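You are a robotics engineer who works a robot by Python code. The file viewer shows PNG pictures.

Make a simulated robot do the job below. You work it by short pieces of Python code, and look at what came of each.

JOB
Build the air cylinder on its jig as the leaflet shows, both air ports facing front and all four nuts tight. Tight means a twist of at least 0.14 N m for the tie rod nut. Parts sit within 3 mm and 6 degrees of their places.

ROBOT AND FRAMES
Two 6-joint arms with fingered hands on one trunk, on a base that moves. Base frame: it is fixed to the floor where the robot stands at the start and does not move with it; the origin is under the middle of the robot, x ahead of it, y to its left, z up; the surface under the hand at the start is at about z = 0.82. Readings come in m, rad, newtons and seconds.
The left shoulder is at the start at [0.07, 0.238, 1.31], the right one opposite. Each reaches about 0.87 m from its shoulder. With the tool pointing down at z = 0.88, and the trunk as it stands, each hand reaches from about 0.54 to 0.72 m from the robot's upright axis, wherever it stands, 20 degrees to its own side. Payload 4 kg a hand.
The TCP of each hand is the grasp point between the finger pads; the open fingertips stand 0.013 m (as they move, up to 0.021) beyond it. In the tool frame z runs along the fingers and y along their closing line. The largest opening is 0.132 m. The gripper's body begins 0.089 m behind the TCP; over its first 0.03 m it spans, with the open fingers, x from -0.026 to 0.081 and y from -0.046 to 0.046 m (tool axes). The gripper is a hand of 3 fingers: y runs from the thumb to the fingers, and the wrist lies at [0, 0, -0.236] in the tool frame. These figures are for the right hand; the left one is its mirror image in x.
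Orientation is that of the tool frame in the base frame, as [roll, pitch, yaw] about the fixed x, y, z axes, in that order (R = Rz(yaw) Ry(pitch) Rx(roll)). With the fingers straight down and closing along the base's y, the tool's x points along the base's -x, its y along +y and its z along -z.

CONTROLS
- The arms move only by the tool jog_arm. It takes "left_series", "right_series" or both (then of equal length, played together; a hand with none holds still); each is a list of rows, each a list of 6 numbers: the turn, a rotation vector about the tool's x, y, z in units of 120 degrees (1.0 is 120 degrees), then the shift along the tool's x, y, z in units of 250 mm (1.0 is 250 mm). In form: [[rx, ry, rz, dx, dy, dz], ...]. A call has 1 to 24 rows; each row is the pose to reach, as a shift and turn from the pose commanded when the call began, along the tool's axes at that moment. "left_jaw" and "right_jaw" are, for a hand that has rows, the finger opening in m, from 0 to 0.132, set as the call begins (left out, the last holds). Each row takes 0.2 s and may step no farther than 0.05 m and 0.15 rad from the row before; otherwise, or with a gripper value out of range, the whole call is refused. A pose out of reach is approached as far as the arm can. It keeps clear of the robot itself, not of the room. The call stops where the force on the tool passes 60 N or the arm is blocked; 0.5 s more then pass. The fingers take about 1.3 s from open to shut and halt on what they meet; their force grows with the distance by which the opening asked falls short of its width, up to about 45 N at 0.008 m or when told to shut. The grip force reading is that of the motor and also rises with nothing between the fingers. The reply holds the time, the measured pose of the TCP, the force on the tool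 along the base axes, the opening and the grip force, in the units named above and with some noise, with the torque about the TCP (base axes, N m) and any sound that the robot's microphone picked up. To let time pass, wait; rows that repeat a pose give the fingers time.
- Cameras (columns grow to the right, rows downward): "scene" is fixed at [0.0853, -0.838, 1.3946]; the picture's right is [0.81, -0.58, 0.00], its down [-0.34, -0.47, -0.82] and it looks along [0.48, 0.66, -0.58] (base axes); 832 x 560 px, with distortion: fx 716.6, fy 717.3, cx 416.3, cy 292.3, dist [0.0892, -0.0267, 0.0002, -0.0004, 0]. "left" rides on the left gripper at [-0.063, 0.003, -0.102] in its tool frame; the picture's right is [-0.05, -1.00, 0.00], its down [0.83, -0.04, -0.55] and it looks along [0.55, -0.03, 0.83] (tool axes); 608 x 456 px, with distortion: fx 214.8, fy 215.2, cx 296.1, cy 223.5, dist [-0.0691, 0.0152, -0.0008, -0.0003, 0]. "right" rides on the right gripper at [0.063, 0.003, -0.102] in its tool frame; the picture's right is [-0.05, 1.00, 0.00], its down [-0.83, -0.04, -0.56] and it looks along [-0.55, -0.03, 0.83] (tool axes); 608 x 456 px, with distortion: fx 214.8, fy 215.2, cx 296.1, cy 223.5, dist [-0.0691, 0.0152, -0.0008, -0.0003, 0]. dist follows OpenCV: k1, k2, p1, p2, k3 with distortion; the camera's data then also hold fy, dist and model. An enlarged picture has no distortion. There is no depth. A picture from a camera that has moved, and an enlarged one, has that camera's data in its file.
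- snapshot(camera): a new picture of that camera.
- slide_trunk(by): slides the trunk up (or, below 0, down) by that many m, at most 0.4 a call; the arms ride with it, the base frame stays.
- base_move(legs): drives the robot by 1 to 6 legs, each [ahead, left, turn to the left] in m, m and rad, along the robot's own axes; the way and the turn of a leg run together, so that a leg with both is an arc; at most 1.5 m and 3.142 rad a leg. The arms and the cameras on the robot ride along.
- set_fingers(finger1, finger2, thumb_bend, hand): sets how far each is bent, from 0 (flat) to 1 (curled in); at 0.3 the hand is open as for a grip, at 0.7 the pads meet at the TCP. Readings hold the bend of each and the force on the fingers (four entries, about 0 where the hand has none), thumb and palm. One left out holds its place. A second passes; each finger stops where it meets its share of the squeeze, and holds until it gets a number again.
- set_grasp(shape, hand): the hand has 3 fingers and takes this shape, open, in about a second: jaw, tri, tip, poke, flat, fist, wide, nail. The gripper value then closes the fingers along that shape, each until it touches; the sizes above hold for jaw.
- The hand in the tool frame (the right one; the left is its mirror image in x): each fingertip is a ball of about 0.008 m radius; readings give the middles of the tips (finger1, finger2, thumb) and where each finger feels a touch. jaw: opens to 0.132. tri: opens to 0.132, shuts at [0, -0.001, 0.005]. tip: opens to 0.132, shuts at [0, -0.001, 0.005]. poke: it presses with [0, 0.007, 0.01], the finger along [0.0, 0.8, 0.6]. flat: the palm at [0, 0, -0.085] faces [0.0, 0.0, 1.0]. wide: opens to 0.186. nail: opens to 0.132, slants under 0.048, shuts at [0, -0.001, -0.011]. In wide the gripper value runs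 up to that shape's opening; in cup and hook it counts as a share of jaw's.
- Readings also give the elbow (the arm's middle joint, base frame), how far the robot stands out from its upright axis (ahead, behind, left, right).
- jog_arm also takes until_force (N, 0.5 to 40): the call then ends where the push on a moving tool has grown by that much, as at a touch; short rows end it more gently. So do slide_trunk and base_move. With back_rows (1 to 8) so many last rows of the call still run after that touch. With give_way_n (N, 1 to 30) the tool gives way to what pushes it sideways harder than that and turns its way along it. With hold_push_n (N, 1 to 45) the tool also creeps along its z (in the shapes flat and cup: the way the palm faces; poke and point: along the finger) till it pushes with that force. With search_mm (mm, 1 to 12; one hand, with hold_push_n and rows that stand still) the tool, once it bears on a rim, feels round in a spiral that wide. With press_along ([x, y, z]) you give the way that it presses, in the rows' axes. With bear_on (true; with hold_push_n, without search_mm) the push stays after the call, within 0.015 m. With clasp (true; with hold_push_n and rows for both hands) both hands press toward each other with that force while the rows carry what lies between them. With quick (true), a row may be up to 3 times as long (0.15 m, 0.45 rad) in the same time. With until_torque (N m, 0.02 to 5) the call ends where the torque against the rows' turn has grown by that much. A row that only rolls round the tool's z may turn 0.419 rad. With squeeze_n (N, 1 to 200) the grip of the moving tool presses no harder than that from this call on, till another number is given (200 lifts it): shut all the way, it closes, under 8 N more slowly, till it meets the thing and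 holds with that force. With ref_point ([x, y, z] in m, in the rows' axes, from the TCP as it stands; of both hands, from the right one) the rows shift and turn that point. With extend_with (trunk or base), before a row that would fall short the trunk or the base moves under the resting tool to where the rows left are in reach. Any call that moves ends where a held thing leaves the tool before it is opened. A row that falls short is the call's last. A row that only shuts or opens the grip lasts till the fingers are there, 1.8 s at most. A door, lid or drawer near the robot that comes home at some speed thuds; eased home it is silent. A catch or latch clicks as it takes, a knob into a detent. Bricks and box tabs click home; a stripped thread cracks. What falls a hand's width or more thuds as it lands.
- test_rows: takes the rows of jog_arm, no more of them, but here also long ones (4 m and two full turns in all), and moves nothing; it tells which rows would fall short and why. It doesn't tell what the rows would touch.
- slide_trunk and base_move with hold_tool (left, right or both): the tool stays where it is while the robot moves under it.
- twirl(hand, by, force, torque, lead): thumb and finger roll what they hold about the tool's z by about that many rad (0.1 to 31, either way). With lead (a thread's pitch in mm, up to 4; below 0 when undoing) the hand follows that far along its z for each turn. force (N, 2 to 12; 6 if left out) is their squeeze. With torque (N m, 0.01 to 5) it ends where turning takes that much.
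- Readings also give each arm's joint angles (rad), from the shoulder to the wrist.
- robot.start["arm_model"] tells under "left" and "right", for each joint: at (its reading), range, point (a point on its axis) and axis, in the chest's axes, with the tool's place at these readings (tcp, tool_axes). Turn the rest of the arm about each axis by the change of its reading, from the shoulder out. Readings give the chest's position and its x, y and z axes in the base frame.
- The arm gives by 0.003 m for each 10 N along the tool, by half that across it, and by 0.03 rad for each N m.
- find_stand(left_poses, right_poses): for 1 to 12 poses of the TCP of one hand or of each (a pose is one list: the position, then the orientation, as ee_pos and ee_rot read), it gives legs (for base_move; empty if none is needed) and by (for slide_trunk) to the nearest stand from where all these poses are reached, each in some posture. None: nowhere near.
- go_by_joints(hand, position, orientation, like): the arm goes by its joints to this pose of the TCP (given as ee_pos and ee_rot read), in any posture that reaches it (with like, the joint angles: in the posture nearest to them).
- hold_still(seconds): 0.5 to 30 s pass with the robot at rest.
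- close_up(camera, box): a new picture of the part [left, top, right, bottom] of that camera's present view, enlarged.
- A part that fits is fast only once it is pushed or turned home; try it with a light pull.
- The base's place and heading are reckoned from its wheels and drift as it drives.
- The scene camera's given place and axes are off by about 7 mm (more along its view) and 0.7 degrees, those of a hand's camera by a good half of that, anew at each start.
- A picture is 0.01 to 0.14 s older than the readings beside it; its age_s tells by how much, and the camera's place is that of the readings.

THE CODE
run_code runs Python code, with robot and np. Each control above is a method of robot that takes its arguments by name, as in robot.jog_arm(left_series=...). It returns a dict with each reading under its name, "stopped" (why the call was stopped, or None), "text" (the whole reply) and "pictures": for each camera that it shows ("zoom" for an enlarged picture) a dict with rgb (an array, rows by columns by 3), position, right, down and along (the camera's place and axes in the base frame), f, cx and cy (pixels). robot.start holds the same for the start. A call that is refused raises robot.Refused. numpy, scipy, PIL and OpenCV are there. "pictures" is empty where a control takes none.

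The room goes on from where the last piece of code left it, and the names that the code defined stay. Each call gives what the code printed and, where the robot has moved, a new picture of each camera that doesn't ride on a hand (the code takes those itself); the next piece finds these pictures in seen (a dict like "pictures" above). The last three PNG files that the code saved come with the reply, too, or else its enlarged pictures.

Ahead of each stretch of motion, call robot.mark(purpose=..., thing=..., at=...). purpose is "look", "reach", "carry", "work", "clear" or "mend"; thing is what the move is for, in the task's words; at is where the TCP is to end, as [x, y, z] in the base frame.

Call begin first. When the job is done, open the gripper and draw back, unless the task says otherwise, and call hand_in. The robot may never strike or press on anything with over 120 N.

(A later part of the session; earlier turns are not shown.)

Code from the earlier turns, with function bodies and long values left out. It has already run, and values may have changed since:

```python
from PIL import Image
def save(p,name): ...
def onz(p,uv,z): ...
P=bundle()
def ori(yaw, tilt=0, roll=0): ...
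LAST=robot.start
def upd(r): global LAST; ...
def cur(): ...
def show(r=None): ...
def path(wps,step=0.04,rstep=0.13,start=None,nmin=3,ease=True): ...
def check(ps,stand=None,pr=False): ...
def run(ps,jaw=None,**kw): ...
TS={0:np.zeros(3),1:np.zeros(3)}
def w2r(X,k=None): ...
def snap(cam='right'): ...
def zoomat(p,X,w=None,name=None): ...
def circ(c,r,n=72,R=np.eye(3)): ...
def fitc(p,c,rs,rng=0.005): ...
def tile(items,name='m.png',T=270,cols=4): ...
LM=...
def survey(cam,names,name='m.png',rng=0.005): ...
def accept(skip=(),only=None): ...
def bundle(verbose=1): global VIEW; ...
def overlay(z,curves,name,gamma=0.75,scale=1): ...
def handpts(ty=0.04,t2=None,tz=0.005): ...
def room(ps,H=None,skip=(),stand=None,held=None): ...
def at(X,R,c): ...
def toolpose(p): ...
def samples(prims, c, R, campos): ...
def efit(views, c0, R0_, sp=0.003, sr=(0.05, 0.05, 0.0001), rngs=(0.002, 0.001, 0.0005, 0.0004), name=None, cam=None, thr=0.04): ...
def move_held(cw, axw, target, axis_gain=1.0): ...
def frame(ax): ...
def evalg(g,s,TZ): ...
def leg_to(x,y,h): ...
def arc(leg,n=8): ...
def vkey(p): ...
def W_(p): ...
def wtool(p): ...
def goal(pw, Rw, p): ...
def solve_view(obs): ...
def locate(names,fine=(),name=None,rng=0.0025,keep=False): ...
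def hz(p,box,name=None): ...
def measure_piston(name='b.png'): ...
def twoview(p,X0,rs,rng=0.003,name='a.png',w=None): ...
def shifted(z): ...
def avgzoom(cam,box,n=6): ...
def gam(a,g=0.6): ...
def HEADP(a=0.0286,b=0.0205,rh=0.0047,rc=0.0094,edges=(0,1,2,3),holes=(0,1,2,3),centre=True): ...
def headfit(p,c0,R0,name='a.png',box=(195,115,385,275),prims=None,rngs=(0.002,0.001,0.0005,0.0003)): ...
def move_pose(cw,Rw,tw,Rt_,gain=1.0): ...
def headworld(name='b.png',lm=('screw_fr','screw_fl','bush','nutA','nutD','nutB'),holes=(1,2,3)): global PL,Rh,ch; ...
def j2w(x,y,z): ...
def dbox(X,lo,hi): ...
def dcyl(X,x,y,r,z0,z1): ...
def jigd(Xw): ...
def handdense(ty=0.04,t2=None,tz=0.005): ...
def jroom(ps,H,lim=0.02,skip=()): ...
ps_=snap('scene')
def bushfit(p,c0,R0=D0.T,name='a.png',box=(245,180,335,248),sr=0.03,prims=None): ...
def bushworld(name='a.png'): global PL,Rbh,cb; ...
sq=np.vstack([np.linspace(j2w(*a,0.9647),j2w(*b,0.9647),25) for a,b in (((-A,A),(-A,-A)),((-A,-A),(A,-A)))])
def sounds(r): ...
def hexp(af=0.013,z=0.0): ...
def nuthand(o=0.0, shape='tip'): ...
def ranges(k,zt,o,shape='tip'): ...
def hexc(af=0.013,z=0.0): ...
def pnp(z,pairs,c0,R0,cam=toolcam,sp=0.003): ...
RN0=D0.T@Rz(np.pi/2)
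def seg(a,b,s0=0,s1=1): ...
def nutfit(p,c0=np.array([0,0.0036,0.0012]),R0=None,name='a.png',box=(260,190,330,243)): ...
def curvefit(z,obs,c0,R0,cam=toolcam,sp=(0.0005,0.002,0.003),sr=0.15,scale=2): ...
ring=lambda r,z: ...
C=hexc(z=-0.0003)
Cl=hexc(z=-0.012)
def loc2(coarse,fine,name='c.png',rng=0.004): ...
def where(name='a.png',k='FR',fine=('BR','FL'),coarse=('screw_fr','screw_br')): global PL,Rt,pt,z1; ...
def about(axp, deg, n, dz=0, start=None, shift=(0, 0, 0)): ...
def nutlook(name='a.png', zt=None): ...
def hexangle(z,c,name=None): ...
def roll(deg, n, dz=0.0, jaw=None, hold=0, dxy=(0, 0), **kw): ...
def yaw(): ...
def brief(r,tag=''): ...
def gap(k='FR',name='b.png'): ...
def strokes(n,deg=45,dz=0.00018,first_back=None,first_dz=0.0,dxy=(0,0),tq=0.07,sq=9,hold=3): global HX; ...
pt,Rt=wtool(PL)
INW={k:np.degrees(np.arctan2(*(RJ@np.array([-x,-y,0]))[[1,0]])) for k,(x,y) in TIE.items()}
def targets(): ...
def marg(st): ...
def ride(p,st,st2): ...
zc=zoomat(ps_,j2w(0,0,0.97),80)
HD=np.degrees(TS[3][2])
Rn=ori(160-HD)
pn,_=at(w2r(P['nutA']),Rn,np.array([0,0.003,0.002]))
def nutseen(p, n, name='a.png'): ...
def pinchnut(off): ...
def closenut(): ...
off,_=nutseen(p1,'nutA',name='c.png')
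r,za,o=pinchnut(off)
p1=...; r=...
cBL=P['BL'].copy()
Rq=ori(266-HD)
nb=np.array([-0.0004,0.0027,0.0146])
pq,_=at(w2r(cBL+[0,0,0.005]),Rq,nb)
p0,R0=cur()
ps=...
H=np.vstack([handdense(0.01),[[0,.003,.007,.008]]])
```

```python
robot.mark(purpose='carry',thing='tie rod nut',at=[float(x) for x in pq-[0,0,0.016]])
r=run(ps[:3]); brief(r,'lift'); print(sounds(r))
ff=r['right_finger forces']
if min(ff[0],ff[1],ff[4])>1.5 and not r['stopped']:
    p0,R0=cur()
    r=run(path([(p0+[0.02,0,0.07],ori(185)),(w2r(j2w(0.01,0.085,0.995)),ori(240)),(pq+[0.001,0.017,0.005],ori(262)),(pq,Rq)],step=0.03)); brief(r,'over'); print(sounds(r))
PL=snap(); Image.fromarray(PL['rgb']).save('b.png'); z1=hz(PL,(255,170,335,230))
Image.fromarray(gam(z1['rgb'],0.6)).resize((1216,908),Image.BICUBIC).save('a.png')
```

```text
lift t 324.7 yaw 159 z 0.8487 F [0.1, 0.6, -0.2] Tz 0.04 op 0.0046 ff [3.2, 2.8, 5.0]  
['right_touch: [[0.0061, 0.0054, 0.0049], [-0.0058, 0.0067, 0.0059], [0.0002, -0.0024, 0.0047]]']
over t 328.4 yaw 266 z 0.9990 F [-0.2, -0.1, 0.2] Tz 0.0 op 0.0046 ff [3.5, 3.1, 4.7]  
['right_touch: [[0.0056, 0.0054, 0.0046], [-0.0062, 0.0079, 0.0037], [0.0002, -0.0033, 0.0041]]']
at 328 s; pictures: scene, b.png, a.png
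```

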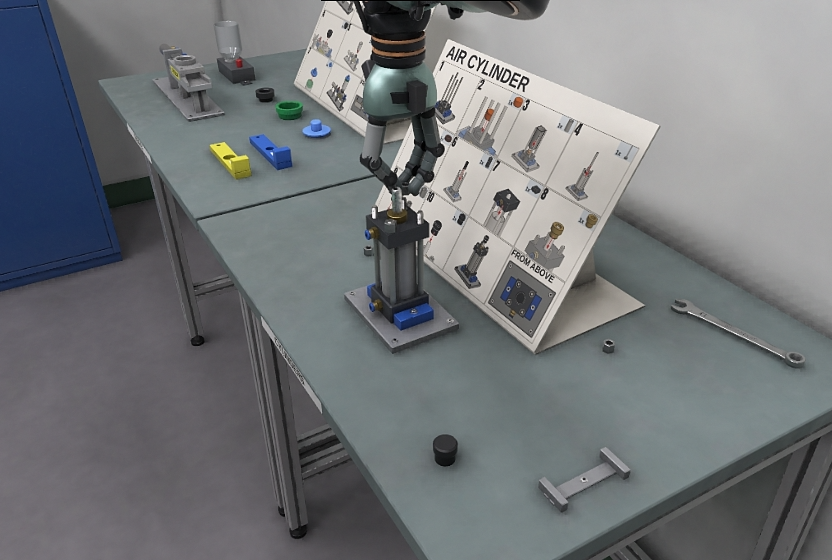

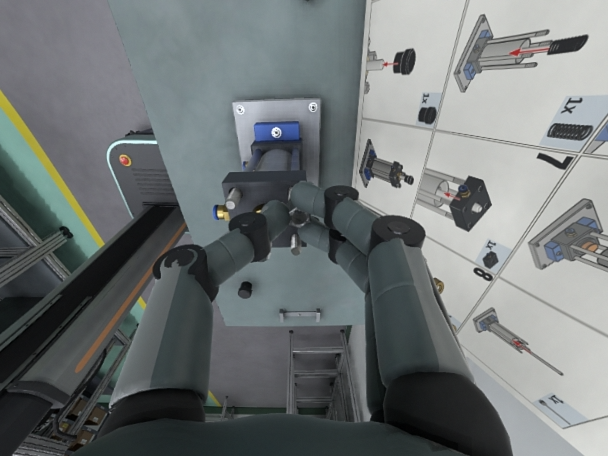

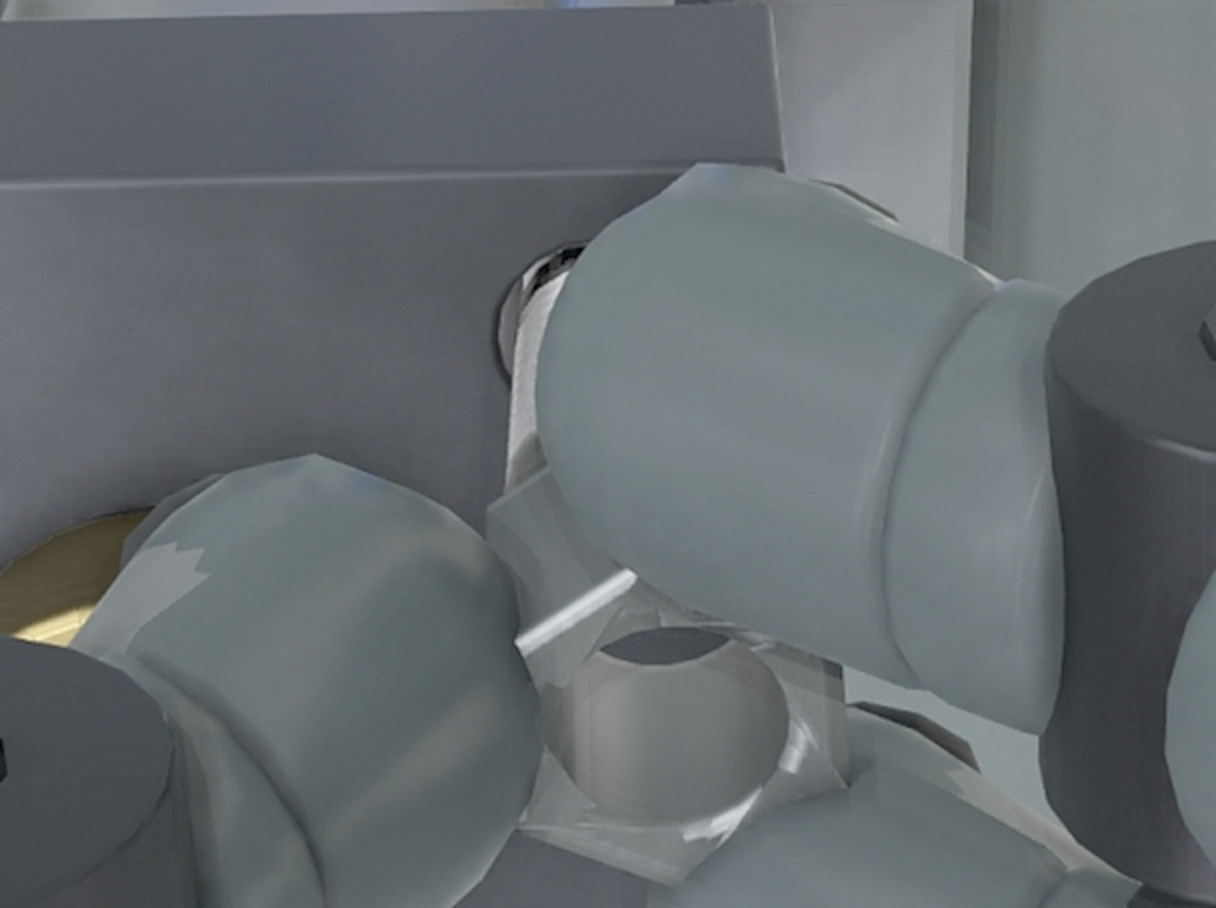

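```python
obs=[(ring(0.00432,-0.0003),[(789,722),(675,627),(678,826),(590,797),(590,660)]),(ring(0.00432,-0.012),[(665,666),(606,656),(722,645)]),(Cl[2],[(488,507)]),(Cl[[1,2]],[(548,470)]),(C[[5,0]],[(843,680),(848,775)]),(C[[3,4]],[(530,833),(660,880)]),(C[[1,2]],[(520,637),(615,575)])]
cn,Rn_=curvefit(z1,obs,np.array([0,0.0036,0.002]),RN0)
print('nut top',np.round(cn*1e3,2),'axis(down)',np.round(np.degrees(-Rn_[:2,2]),1),'bottom',np.round((cn-0.0123*Rn_[:,2])*1e3,2))
def where(k,fine,coarse,name='a.png',tiles=None):
    global PL,pt,Rt,z1
    PL=loc2(coarse,fine,name=tiles); pt,Rt=wtool(PL); c=P[k]; v=Rt.T@(c-pt); print('rod top in tool',np.round(v*1e3,2),'tcp z %.4f'%pt[2])
    z1=hz(PL,(255,170,335,230))
    overlay(z1,[np.vstack([circ(c-[0,0,0.0014],0.004),circ(c,0.0029),circ(c-[0,0,0.015],0.004)])],name,scale=1.5,gamma=0.6); return v
v=where('BL',['FL','BR'],['screw_fl','knob'],tiles='c.png')
zS=zoomat(ps_,cBL+[0,0,0.008],55,'b.png')
```

```text
res [ 0.6 -0.1  1.1 -0.1 -0.8 -0.   0.3 -0.7 -0.1 -0.  -0.9 -0.7 -1.  -0.7 -0.9 -0.2  0.6]
nut top [-0.89  3.6   1.  ] axis(down) [-0.7 -2.3] bottom [-1.03  3.11 13.29]
view [ 0.3  0.2  0.4  0.8 -1.6 -0.4] {'screw_fl': 1.0, 'knob': 0.4, 'FL': 0.4, 'BR': 0.4}
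rod top in tool [-1.65  0.5  19.53] tcp z 0.9994
at 328 s; pictures: c.png, a.png, b.png
```

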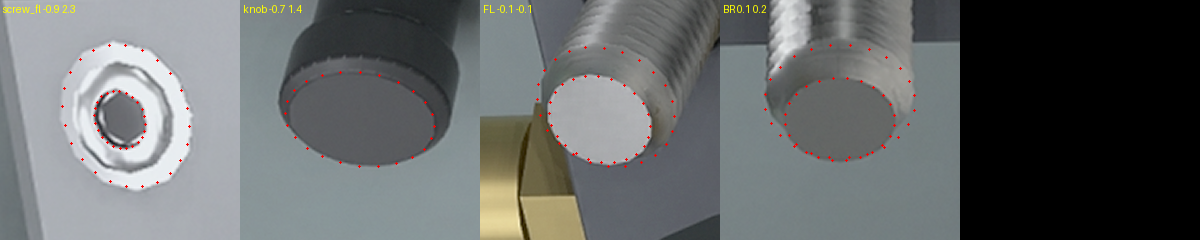

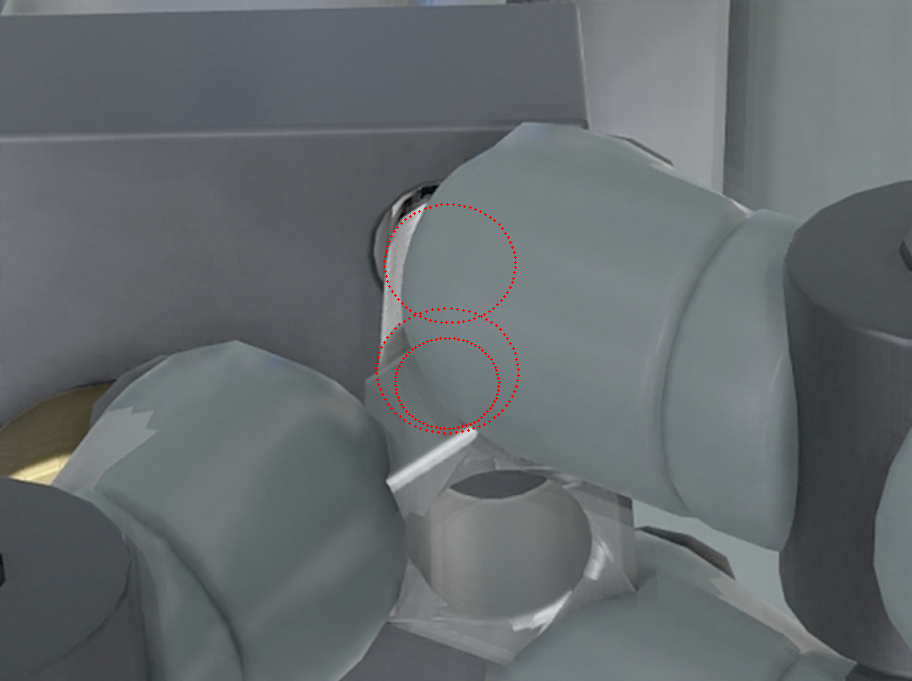

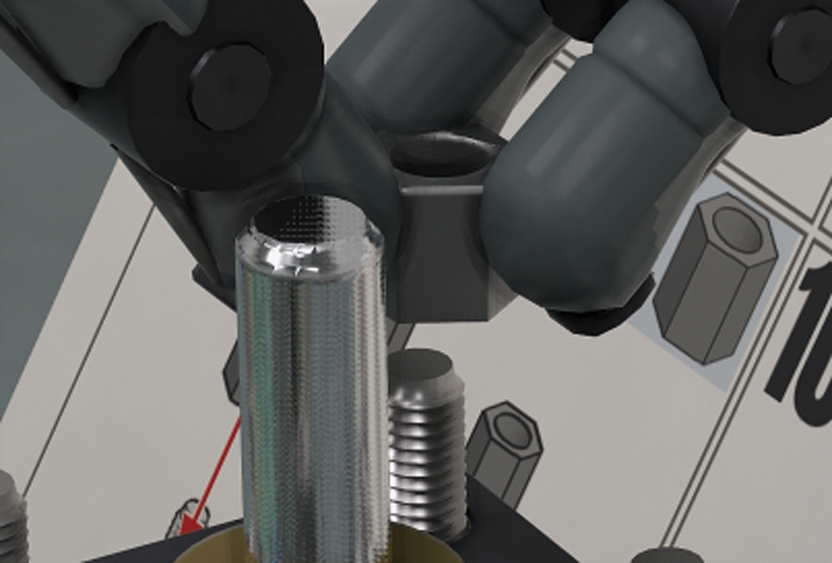

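```python
nb=np.array([-0.0008,0.0031,0.0135]); nax=np.array([0.012,0.04,-1]); nax/=np.linalg.norm(nax)
def centre(k,h=0.002,gain=0.8):
    g=move_held(pt+Rt@nb,Rt@nax,P[k]+[0,0,h],gain)
    r=run(path([g],step=0.003,rstep=0.02),until_force=2.5); brief(r,'centre'); return r
def lower(v,depth=0.0165):
    p,R=cur(); e=v-nb; d=R@np.array([e[0],e[1],0])*0.8; d[2]=0
    r=run([(p+d+[0,0,-z],R) for z in np.r_[0.0008,np.arange(0.0025,e[2]+depth,0.0018)]],until_force=3); brief(r,'lower'); print(sounds(r)); return r
centre('BL'); v=where('BL',['FL','BR'],['screw_fl','knob']); print(np.round((v-nb)*1e3,2),Rt@nax)
if np.linalg.norm((v-nb)[:2])<0.002:
    lower(v,0.013); v=where('BL',['FL','BR'],['screw_fl','knob'])
zS=zoomat(ps_,cBL+[0,0,0.0],55,'b.png')
```

```text
centre t 329.6 yaw 266 z 0.9942 F [-0.3, 0.0, -0.2] Tz -0.01 op 0.0046 ff [3.4, 3.1, 4.6]  
view [-0.5  0.2 -0.3 -0.  -0.3 -0.4] {'screw_fl': 0.5, 'knob': 0.9, 'FL': 0.2, 'BR': 0.7}
rod top in tool [-0.82  3.25 14.43] tcp z 0.9942
[-0.02  0.15  0.93] [0.0116 0.0048 0.9999]
lower t 331.6 yaw 266 z 0.9827 F [-0.8, -0.3, 1.9] Tz 0.0 op 0.0043 ff [3.6, 3.8, 5.6]  
['right_touch: [[0.0057, 0.004, 0.0045], [-0.0056, 0.0074, 0.0038], [-0.0001, -0.0033, 0.0037]]']
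view [ 0.4 -0.5  0.9  1.2 -1.1 -0.2] {'screw_fl': 0.9, 'knob': 0.8, 'FL': 0.8, 'BR': 0.4}
rod top in tool [-1.3   3.27  1.95] tcp z 0.9818
at 332 s; pictures: scene, a.png, b.png
```

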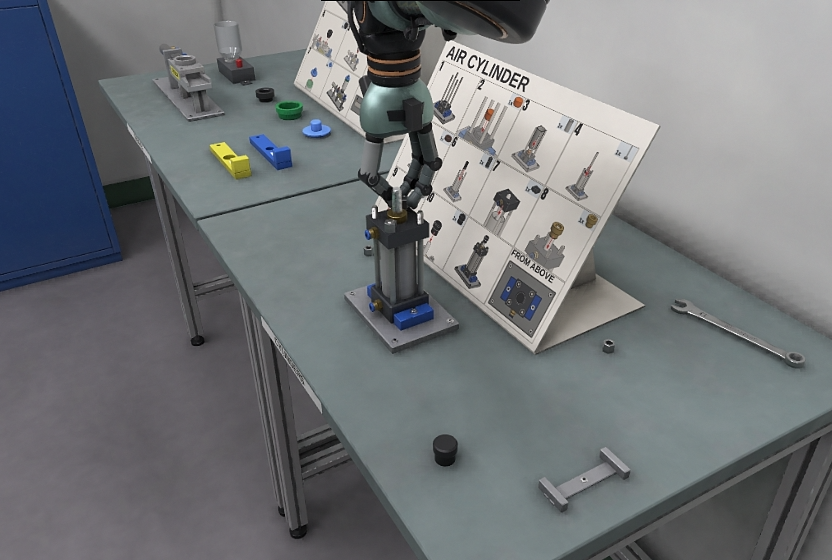

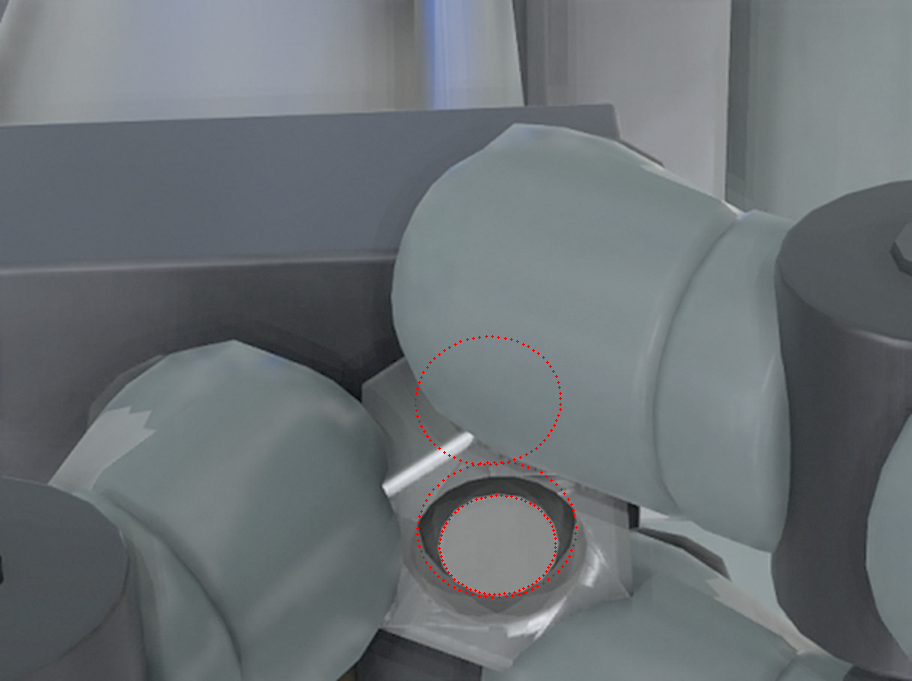

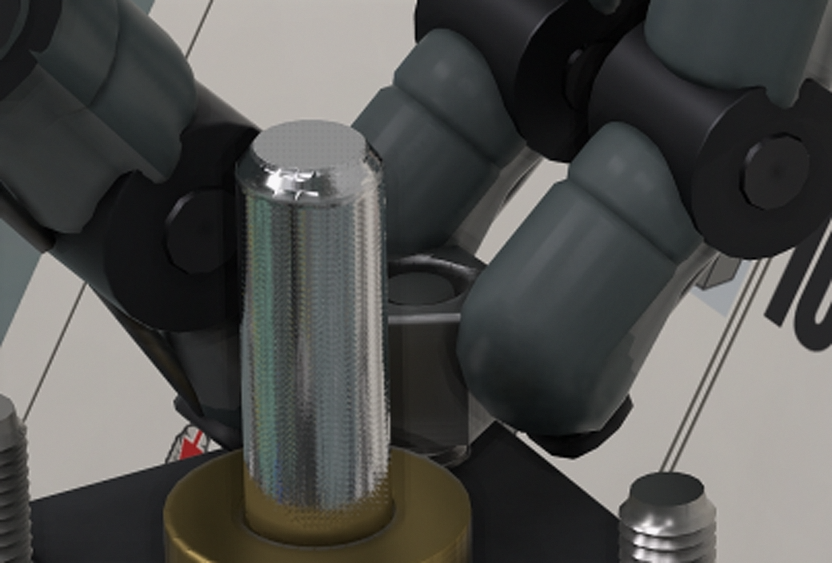

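```python
def first_turn(k,v,psi_lo,psi_hi,zt=0.9853):
    # turn the grip that brought the nut, then wind back open to a level hand at psi_hi
    robot.mark(purpose='work',thing='tie rod nut',at=[float(x) for x in cur()[0]])
    axp=np.array([v[0],v[1],0.004]); d=(psi_lo-HD-yaw()+180)%360-180
    r=run(about(axp,d,6,dz=-0.0002),until_torque=0.15); brief(r,'first')
    p,R=cur(); c=p+R@axp; c[2]+=zt-pt[2]-0.001
    g=at(c,ori(psi_hi-HD),np.array([0,0.0032,0.005]))
    r=run([(p,R)]+path([g],rstep=0.13,ease=False),jaw=0.011); brief(r,'back'); return r
PROG={'a':None,'sum':0}
def seehex(zn=0.004):
    p_,za=nutlook(); a,o,uv=hexangle(za,np.array([0,0.0032,zn]))
    if PROG['a'] is not None:
        d=(PROG['a']-a-8)%60+8; PROG['sum']+=d
    else: d=0
    PROG['a']=a; PROG['pic']=(za,uv); return a,o/13,d
def rundown(n,deg=54,dz=0.0002,tq=0.09,start_open=False,first_back=None,dxy=(0,0),zn=0.004,sq=6):
    for i in range(n):
        if i or not start_open:
            r=roll(-(first_back if i==0 and first_back else deg),3,jaw=0.011,hold=1,dz=dz,dxy=dxy if i==0 else (0,0))
            if r['stopped'] or np.linalg.norm(r['right_force'])>7: brief(r,'BACK'); return r
        a,o,d=seehex(zn); fb=LAST['right_finger forces']
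        r=roll(deg,3,jaw=0.001,hold=2,squeeze_n=sq); brief(r,'%d hex %.0f (+%.0f =%.0f) off %s fb %.1f'%(i,a,d,PROG['sum'],np.round(o,1),max(fb)))
        if r['stopped'] or r['right_ft_torque'][2]>tq or np.linalg.norm(r['right_force'])>9: break
    return r
iw=INW['BL']%360
r=first_turn('BL',v,iw+2,iw+52)
if not r['stopped']: r=rundown(6,start_open=True)
gap('BL'); save(nutlook()[1],'a.png')
```

```text
first t 333.2 yaw 221 z 0.9831 F [-1.0, -1.1, 0.8] Tz 0.01 op 0.0027 ff [3.3, 4.2, 5.0]  
back t 335.8 yaw 271 z 0.9858 F [-1.0, 0.3, -0.4] Tz -0.04 op 0.0105 ff [0.2, 0.0, 0.5]  
0 hex 12 (+0 =0) off [ 0.9 -0.2] fb 0.5 t 337.6 yaw 217 z 0.9846 F [1.8, 3.4, 1.3] Tz 0.05 op 0.0009 ff [4.8, 2.8, 6.5]  
1 hex 16 (+56 =56) off [ 0.2 -0.2] fb 0.8 t 341.4 yaw 217 z 0.9846 F [0.7, 2.7, 0.1] Tz 0.03 op 0.0019 ff [3.0, 2.3, 4.2]  
2 hex 16 (+60 =116) off [ 0.5 -0.3] fb 0.6 t 345.5 yaw 217 z 0.9847 F [0.1, 1.3, 0.2] Tz 0.01 op 0.0042 ff [2.6, 3.0, 3.8]  
3 hex 18 (+58 =174) off [ 0.2 -0.2] fb 0.5 t 349.0 yaw 217 z 0.9856 F [2.0, -0.1, 1.8] Tz 0.02 op 0.0029 ff [3.8, 3.2, 4.2]  
4 hex 16 (+62 =236) off [ 0.6 -0.6] fb 0.6 t 352.9 yaw 217 z 0.9847 F [0.6, 1.7, 2.3] Tz 0.03 op 0.0015 ff [3.1, 3.2, 5.0]  
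5 hex 15 (+62 =297) off [ 0.  -0.6] fb 1.4 t 357.3 yaw 217 z 0.9841 F [1.1, 2.5, 0.9] Tz 0.05 op 0.0053 ff [3.3, 2.0, 4.2]
at 357 s; pictures: scene, b.png, a.png
```

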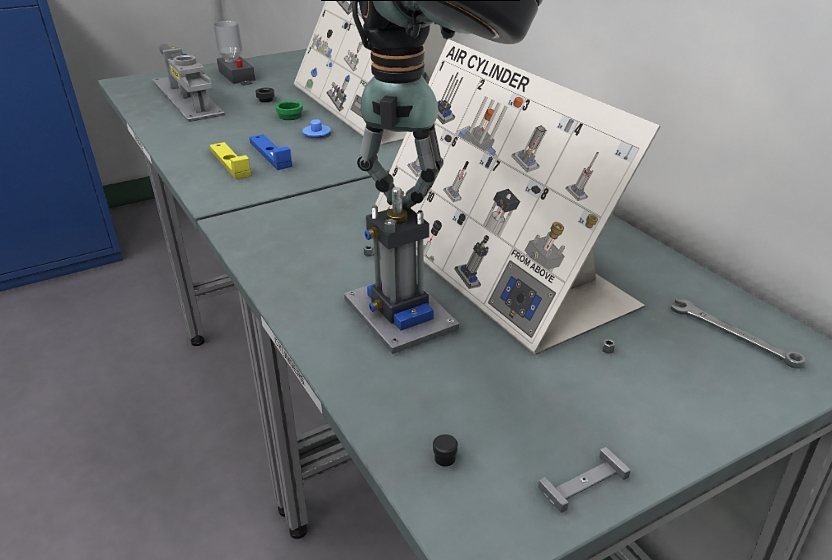

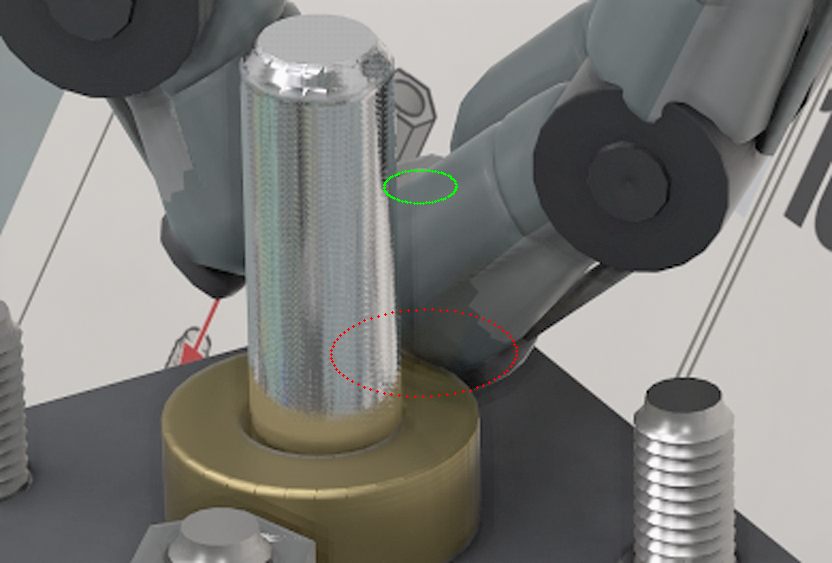

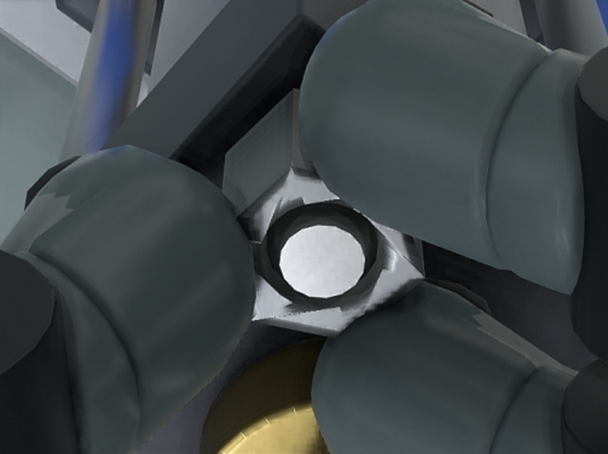

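```python
r=rundown(11,deg=53,first_back=54)
save(nutlook()[1],'a.png'); zc=zoomat(ps_,j2w(0,0,0.97),80); overlay(zc,[sq,circ(j2w(0,0,0.974),0.0125)],'b.png',gamma=0.6,scale=1.2)
```

```text
0 hex 18 (+57 =354) off [ 0.8 -0.5] fb 1.6 t 361.3 yaw 218 z 0.9842 F [0.7, 0.3, 0.1] Tz 0.01 op 0.0055 ff [3.5, 2.7, 3.8]  
1 hex -30 (+48 =402) off [ 0.9 -0.8] fb 1.0 t 364.9 yaw 218 z 0.9855 F [1.0, 3.2, 1.7] Tz 0.0 op 0.0046 ff [3.9, 1.5, 4.3]  
2 hex 8 (+22 =424) off [ 0.3 -0.6] fb 2.1 t 369.1 yaw 218 z 0.9842 F [0.5, 0.9, 2.0] Tz 0.02 op 0.0012 ff [3.6, 3.6, 5.7]  
3 hex 14 (+54 =478) off [0.8 0. ] fb 2.0 t 373.0 yaw 218 z 0.9836 F [-0.1, 2.0, -0.5] Tz 0.04 op 0.0047 ff [2.8, 1.9, 3.4]  
4 hex 18 (+56 =534) off [0.3 0. ] fb 1.2 t 376.5 yaw 218 z 0.9837 F [0.4, 2.7, 0.3] Tz 0.01 op 0.0039 ff [3.0, 2.5, 4.9]  
5 hex 18 (+60 =594) off [-0.2  0.2] fb 1.3 t 380.1 yaw 218 z 0.9826 F [1.1, 1.7, 1.7] Tz 0.04 op 0.0051 ff [2.9, 2.5, 3.4]  
6 hex 18 (+60 =654) off [ 0.6 -0.2] fb 1.2 t 383.7 yaw 218 z 0.9830 F [1.9, 2.7, 0.4] Tz 0.05 op 0.0077 ff [3.6, 1.7, 4.1]  
7 hex 26 (+52 =706) off [ 0.  -1.4] fb 1.0 t 386.4 yaw 218 z 0.9843 F [-0.9, 1.2, 3.8] Tz 0.05 op 0.0044 ff [2.6, 3.1, 4.3]  
8 hex 4 (+21 =728) off [0. 0.] fb 1.2 t 389.8 yaw 218 z 0.9833 F [-0.3, 0.8, 1.3] Tz 0.04 op 0.001 ff [3.5, 3.7, 5.2]  
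9 hex 14 (+51 =778) off [-0.2 -0.2] fb 1.6 t 393.4 yaw 218 z 0.9831 F [1.4, 2.4, 2.4] Tz 0.01 op 0.001 ff [4.6, 4.6, 7.4]  
10 hex 16 (+57 =836) off [0.5 1.2] fb 1.8 t 397.0 yaw 218 z 0.9811 F [1.9, 3.0, 0.4] Tz 0.07 op 0.0035 ff [4.4, 2.8, 5.1]
at 397 s; pictures: scene, a.png, b.png
```

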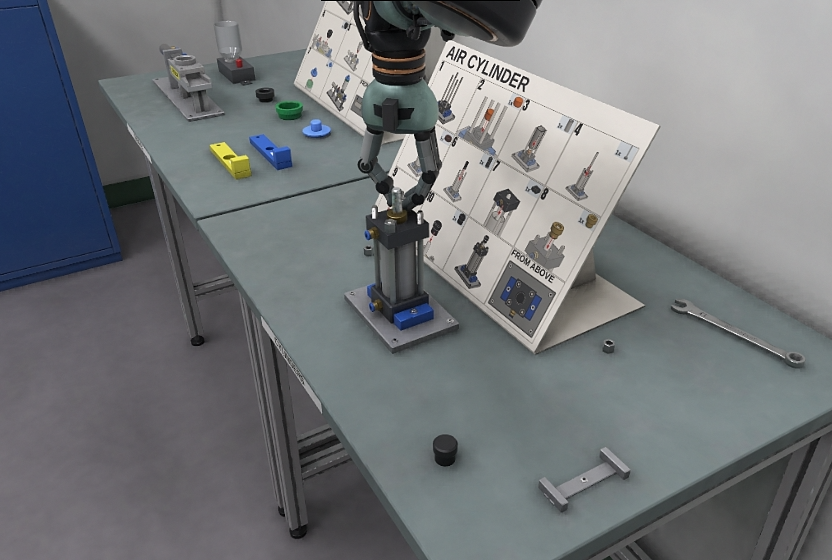

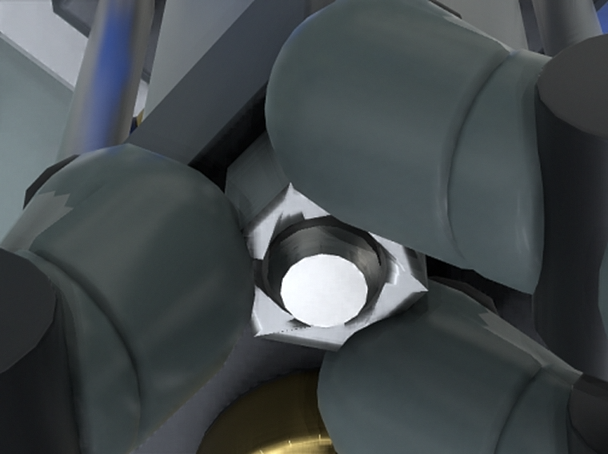

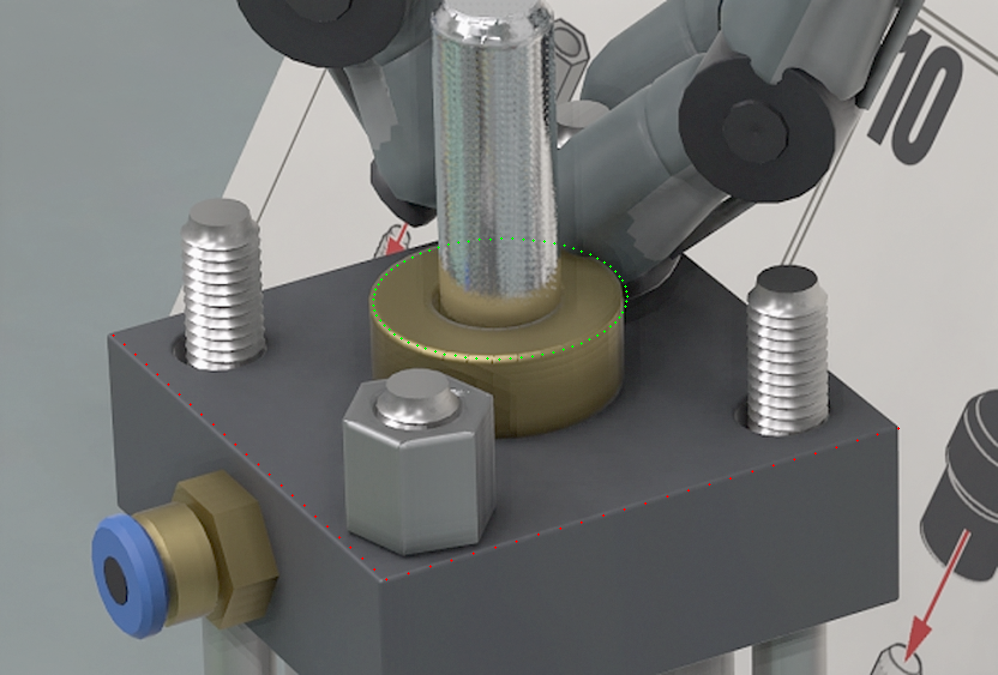

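```python
r=rundown(4,deg=53,dz=0.0001,tq=0.1,zn=0.0035)
save(nutlook()[1],'a.png'); zc=zoomat(ps_,j2w(0,0,0.97),80); overlay(zc,[sq,circ(j2w(0,0,0.974),0.0125)],'b.png',gamma=0.6,scale=1.2); print(sounds(r))
```

```text
0 hex 20 (+57 =892) off [0.3 0.5] fb 2.5 t 400.7 yaw 219 z 0.9829 F [1.9, 3.1, 0.0] Tz 0.03 op 0.0032 ff [4.0, 3.2, 5.4]  
1 hex 21 (+58 =951) off [-0.2  0. ] fb 1.5 t 404.5 yaw 218 z 0.9825 F [2.2, 3.3, 1.2] Tz 0.04 op 0.0016 ff [3.7, 3.8, 6.0]  
2 hex 20 (+62 =1012) off [ 0.2 -0.3] fb 2.5 t 408.1 yaw 218 z 0.9839 F [2.2, 4.5, 1.9] Tz 0.08 op 0.003 ff [6.4, 2.6, 7.6]  
3 hex -30 (+50 =1062) off [ 0.6 -0.3] fb 2.3 t 412.6 yaw 219 z 0.9841 F [0.5, 4.5, 3.8] Tz 0.03 op 0.004 ff [6.0, 1.4, 6.2]  
['right_touch: [[0.0066, 0.0043, 0.007], [-0.0071, 0.0075, 0.0071], [0.0001, -0.0027, 0.0076]]']
at 413 s; pictures: scene, a.png, b.png
```

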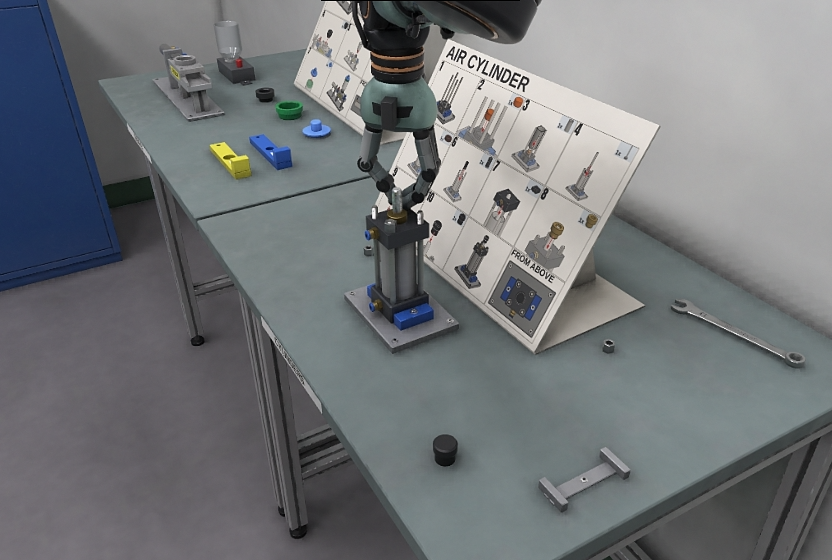

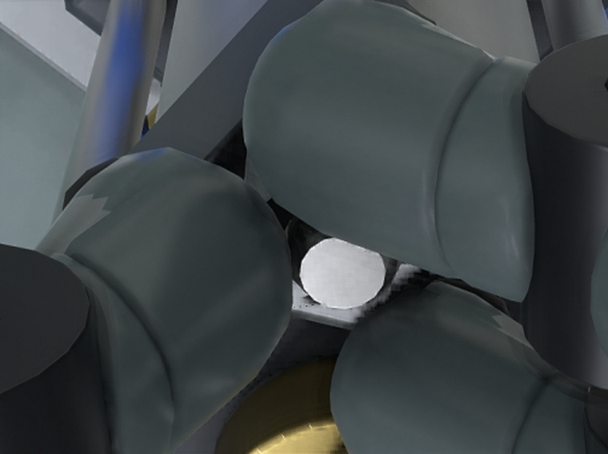

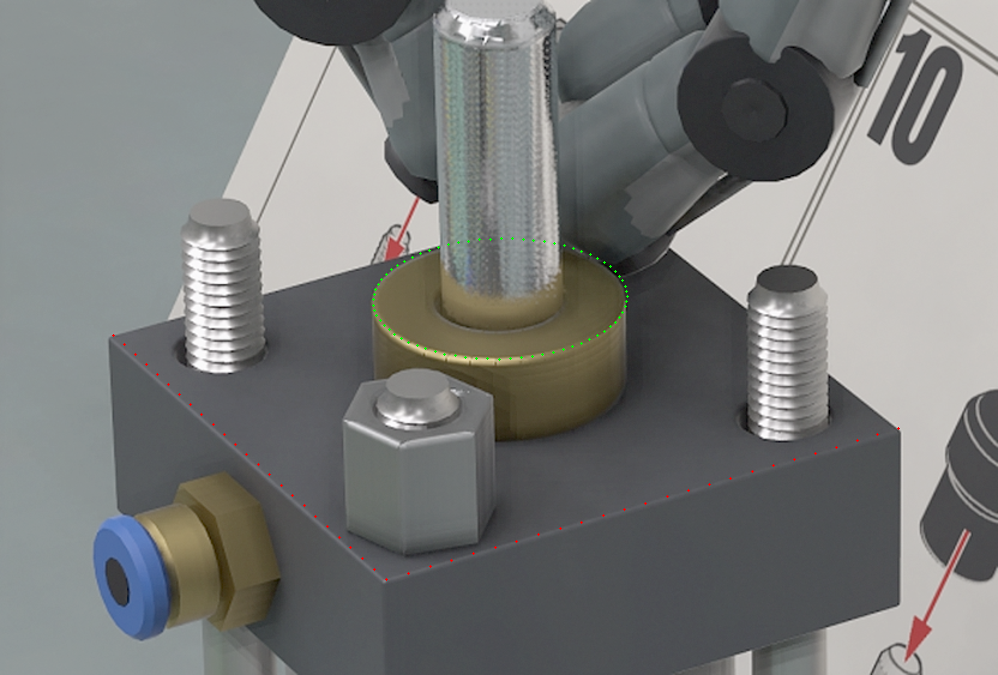

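```python
r=roll(-51,3,jaw=0.011,hold=1,dz=0.0018); brief(r,'back'); print(sounds(r))
r=rundown(2,deg=47,dz=0.0,tq=0.1,zn=0.002,start_open=True)
save(nutlook()[1],'a.png'); zc=zoomat(ps_,j2w(0,0,0.97),80); overlay(zc,[sq,circ(j2w(0,0,0.974),0.0125)],'b.png',gamma=0.6,scale=1.2); print(sounds(r))
za,uv=PROG['pic']; tile([(za,uv.mean(0),uv,'open')],'c.png',T=450,cols=1)
```

```text
back t 415.3 yaw 269 z 0.9815 F [1.4, 1.4, -0.2] Tz 0.0 op 0.0104 ff [1.1, 1.0, 2.3]  
['right_touch: [[0.0063, 0.0075, 0.0049], [-0.0074, 0.0063, 0.0052], [-0.0055, -0.0118, 0.006]]']
0 hex 21 (+9 =1071) off [ 0.2 -0.5] fb 2.3 t 416.8 yaw 222 z 0.9800 F [0.7, 1.9, -0.5] Tz 0.02 op 0.0081 ff [3.0, 1.3, 2.2]  
1 hex 21 (+60 =1131) off [ 0.2 -0.6] fb 2.6 t 419.6 yaw 222 z 0.9817 F [0.1, 3.8, 1.1] Tz 0.06 op 0.0079 ff [4.0, 1.1, 3.6]  
['right_touch: [[0.0063, 0.0073, 0.0041], [-0.0084, 0.0071, 0.0047], [0.0019, -0.0033, 0.0038]]']
at 420 s; pictures: scene, a.png, b.png, c.png
```

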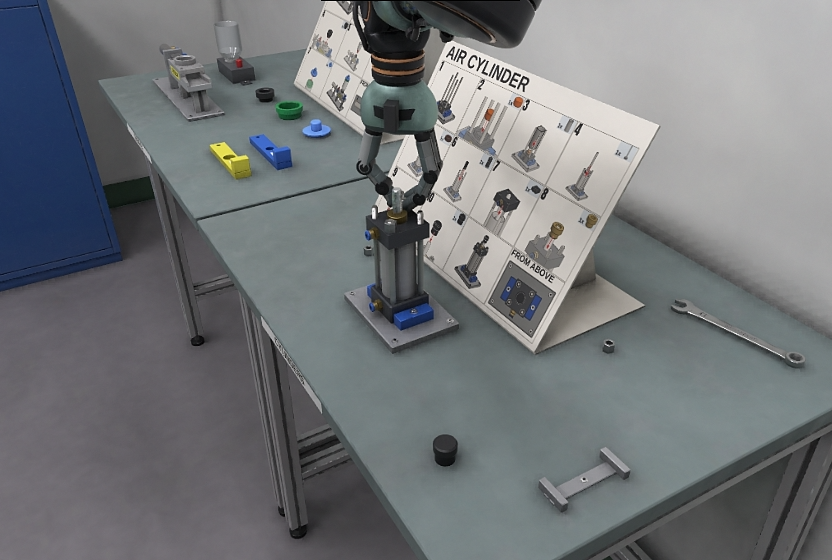

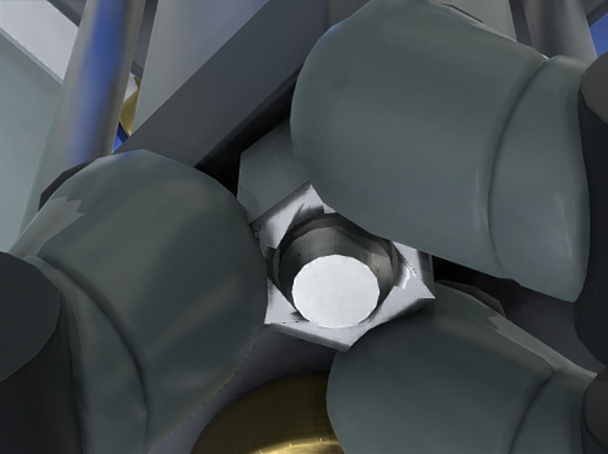

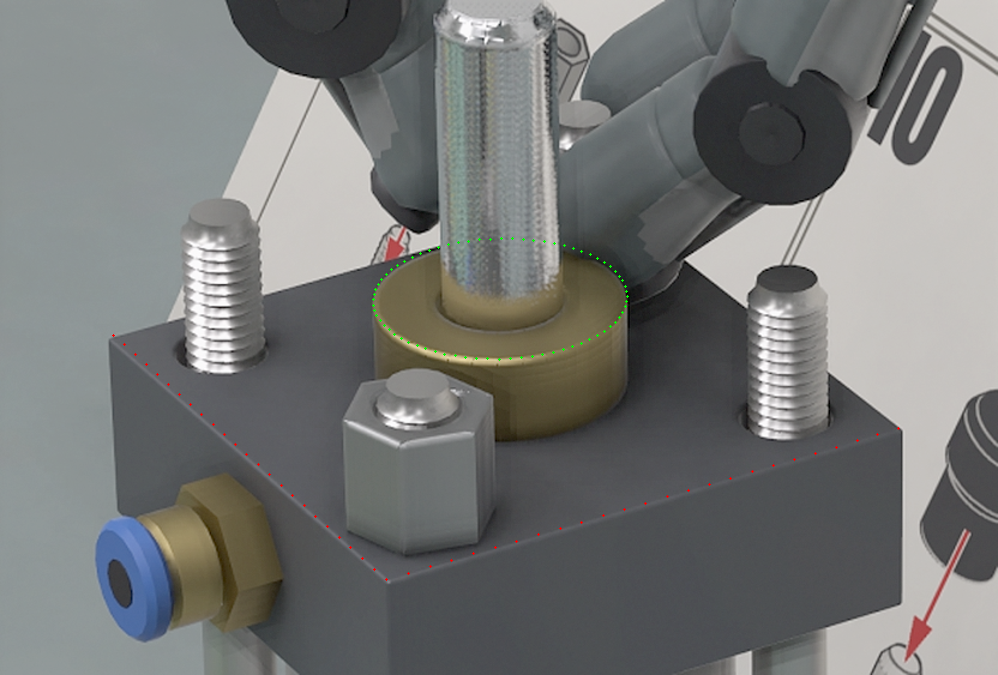

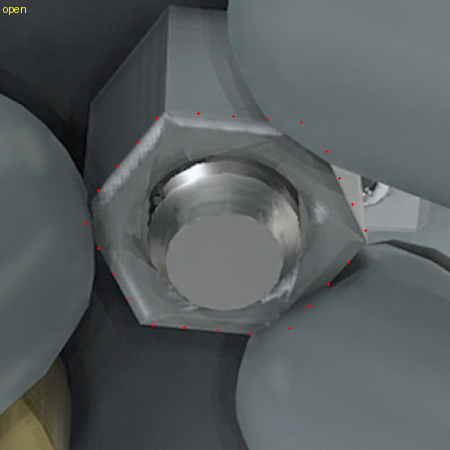

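```python
def worldhex(zn=0.003):
    p_,za=nutlook(); a,o,uv=hexangle(za,np.array([0,0.0032,zn])); return a,(a+yaw())%60,(za,uv.mean(0),uv,'a %.0f w %.0f'%(a,(a+yaw())%60))
def tighten(back,deg,sq=16,tq=0.25,dz=0.0,step=3.0,name='a.png'):
    T=[]
    if back:
        r=roll(-back,3,jaw=0.011,hold=1,dz=dz); brief(r,'back'); a,w,t=worldhex(); T.append(t); print('  hex',a,'world %.1f'%w)
    r=upd(robot.jog_arm(right_series=[[0.]*6],right_jaw=0.0,squeeze_n=sq)); brief(r,'grip'); a,w,t=worldhex(); T.append(t); print('  hex',a,'world %.1f'%w)
    r=roll(deg,int(np.ceil(deg/step)),until_torque=tq); brief(r,'turn'); print(sounds(r),r['right_ft_torque']); a,w,t=worldhex(); T.append(t); print('  hex',a,'world %.1f'%w)
    tile(T,name,T=400,cols=3); return r
print(worldhex()[:2])
r=tighten(43,33)
```

```text
(np.float64(6.0), np.float64(48.11239794211551))
back t 420.9 yaw 265 z 0.9806 F [0.8, 0.5, -0.1] Tz 0.0 op 0.0114 ff [1.6, 0.2, 1.1]  
  hex 24.0 world 49.2
grip t 421.6 yaw 265 z 0.9803 F [-1.2, -0.4, 0.3] Tz -0.02 op 0.0072 ff [3.1, 2.2, 5.3]  
  hex 24.0 world 49.1
turn t 424.3 yaw 233 z 0.9836 F [-2.1, 2.9, 6.1] Tz 0.02 op 0.0035 ff [9.9, 9.1, 9.0] pop 
['right_touch: [[0.0065, 0.0071, 0.0062], [-0.0072, 0.0038, 0.0079], [-0.0011, -0.0024, 0.0054]]', 'heard: pop'] [-0.01, 0.0, 0.02]
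  hex -3.0 world 49.5
at 424 s; pictures: scene, a.png
```

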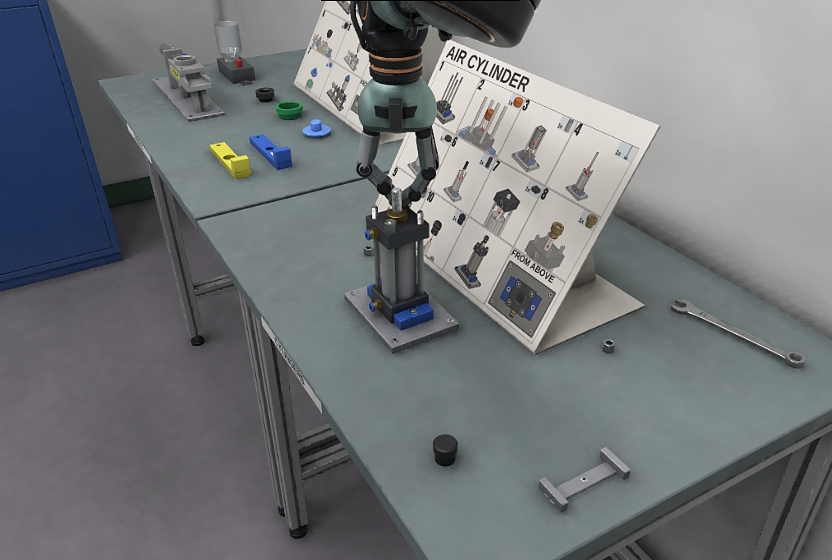

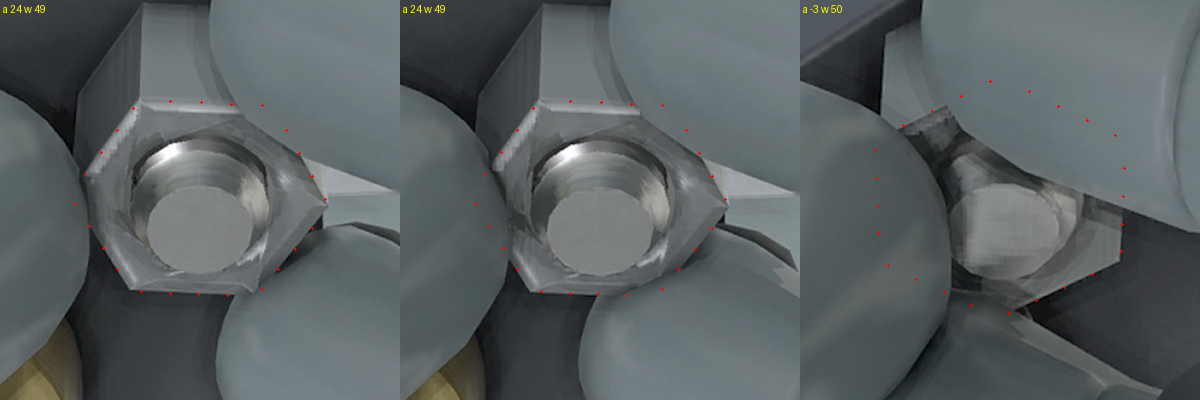

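```python
print([l for l in r['text'].split('\n') if not l.startswith('left')])
zc=zoomat(ps_,j2w(0,0,0.972),70); overlay(zc,[sq,circ(j2w(0,0,0.974),0.0125)],'b.png',gamma=0.55,scale=1.5)
p_=snap(); z=hz(p_,(235,170,375,300)); Image.fromarray(gam(z['rgb'],0.6)).resize((int(z['rgb'].shape[1]*1.7),int(z['rgb'].shape[0]*1.7)),Image.BICUBIC).save('a.png')
```

```text
['clock: 424.3', 'right_ee_pos: [0.5332, -0.181, 0.9836]', 'right_ee_rot: [3.139, -0.001, 0.917]', 'right_force: [-2.1, 2.9, 6.1]', 'right_ft_torque: [-0.01, 0.0, 0.02]', 'right_opening: 0.0035', 'right_grasp_force: 4.9', 'right_shape: tip', 'right_bend: [0.69, 0.73, 0.69]', 'right_finger forces: [9.9, 9.1, 0.0, 0.0, 9.0, 0.1]', 'right_fingertips: [[0.0118, 0.0103, 0.0048], [-0.0118, 0.0014, 0.0022], [0.0001, -0.0072, 0.0014]]', 'right_touch: [[0.0065, 0.0071, 0.0062], [-0.0072, 0.0038, 0.0079], [-0.0011, -0.0024, 0.0054]]', 'right_joint angles: [-0.136, 0.991, 0.0, 1.393, -2.124, 1.335, -1.243]', 'right_elbow: [0.4103, -0.4608, 1.3085]', "right joints allow a turn about the tool's z of: [4.189, -1.745]", 'trunk travel left (down, up): [-0.932, 0.008]', 'robot x, y, heading: [-0.1026, -0.4484, 1.394]', 'stands out: [0.744, 0.271, 0.32, 0.634]', 'chest position: [-0.1015, -0.4465, 1.4869]', 'chest axes: [[0.1735, 0.9848, -0.0025], [-0.9848, 0.1735, 0.0003], [0.0007, 0.0024, 1.0]]', 'heard: pop']
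at 424 s; pictures: b.png, a.png
```

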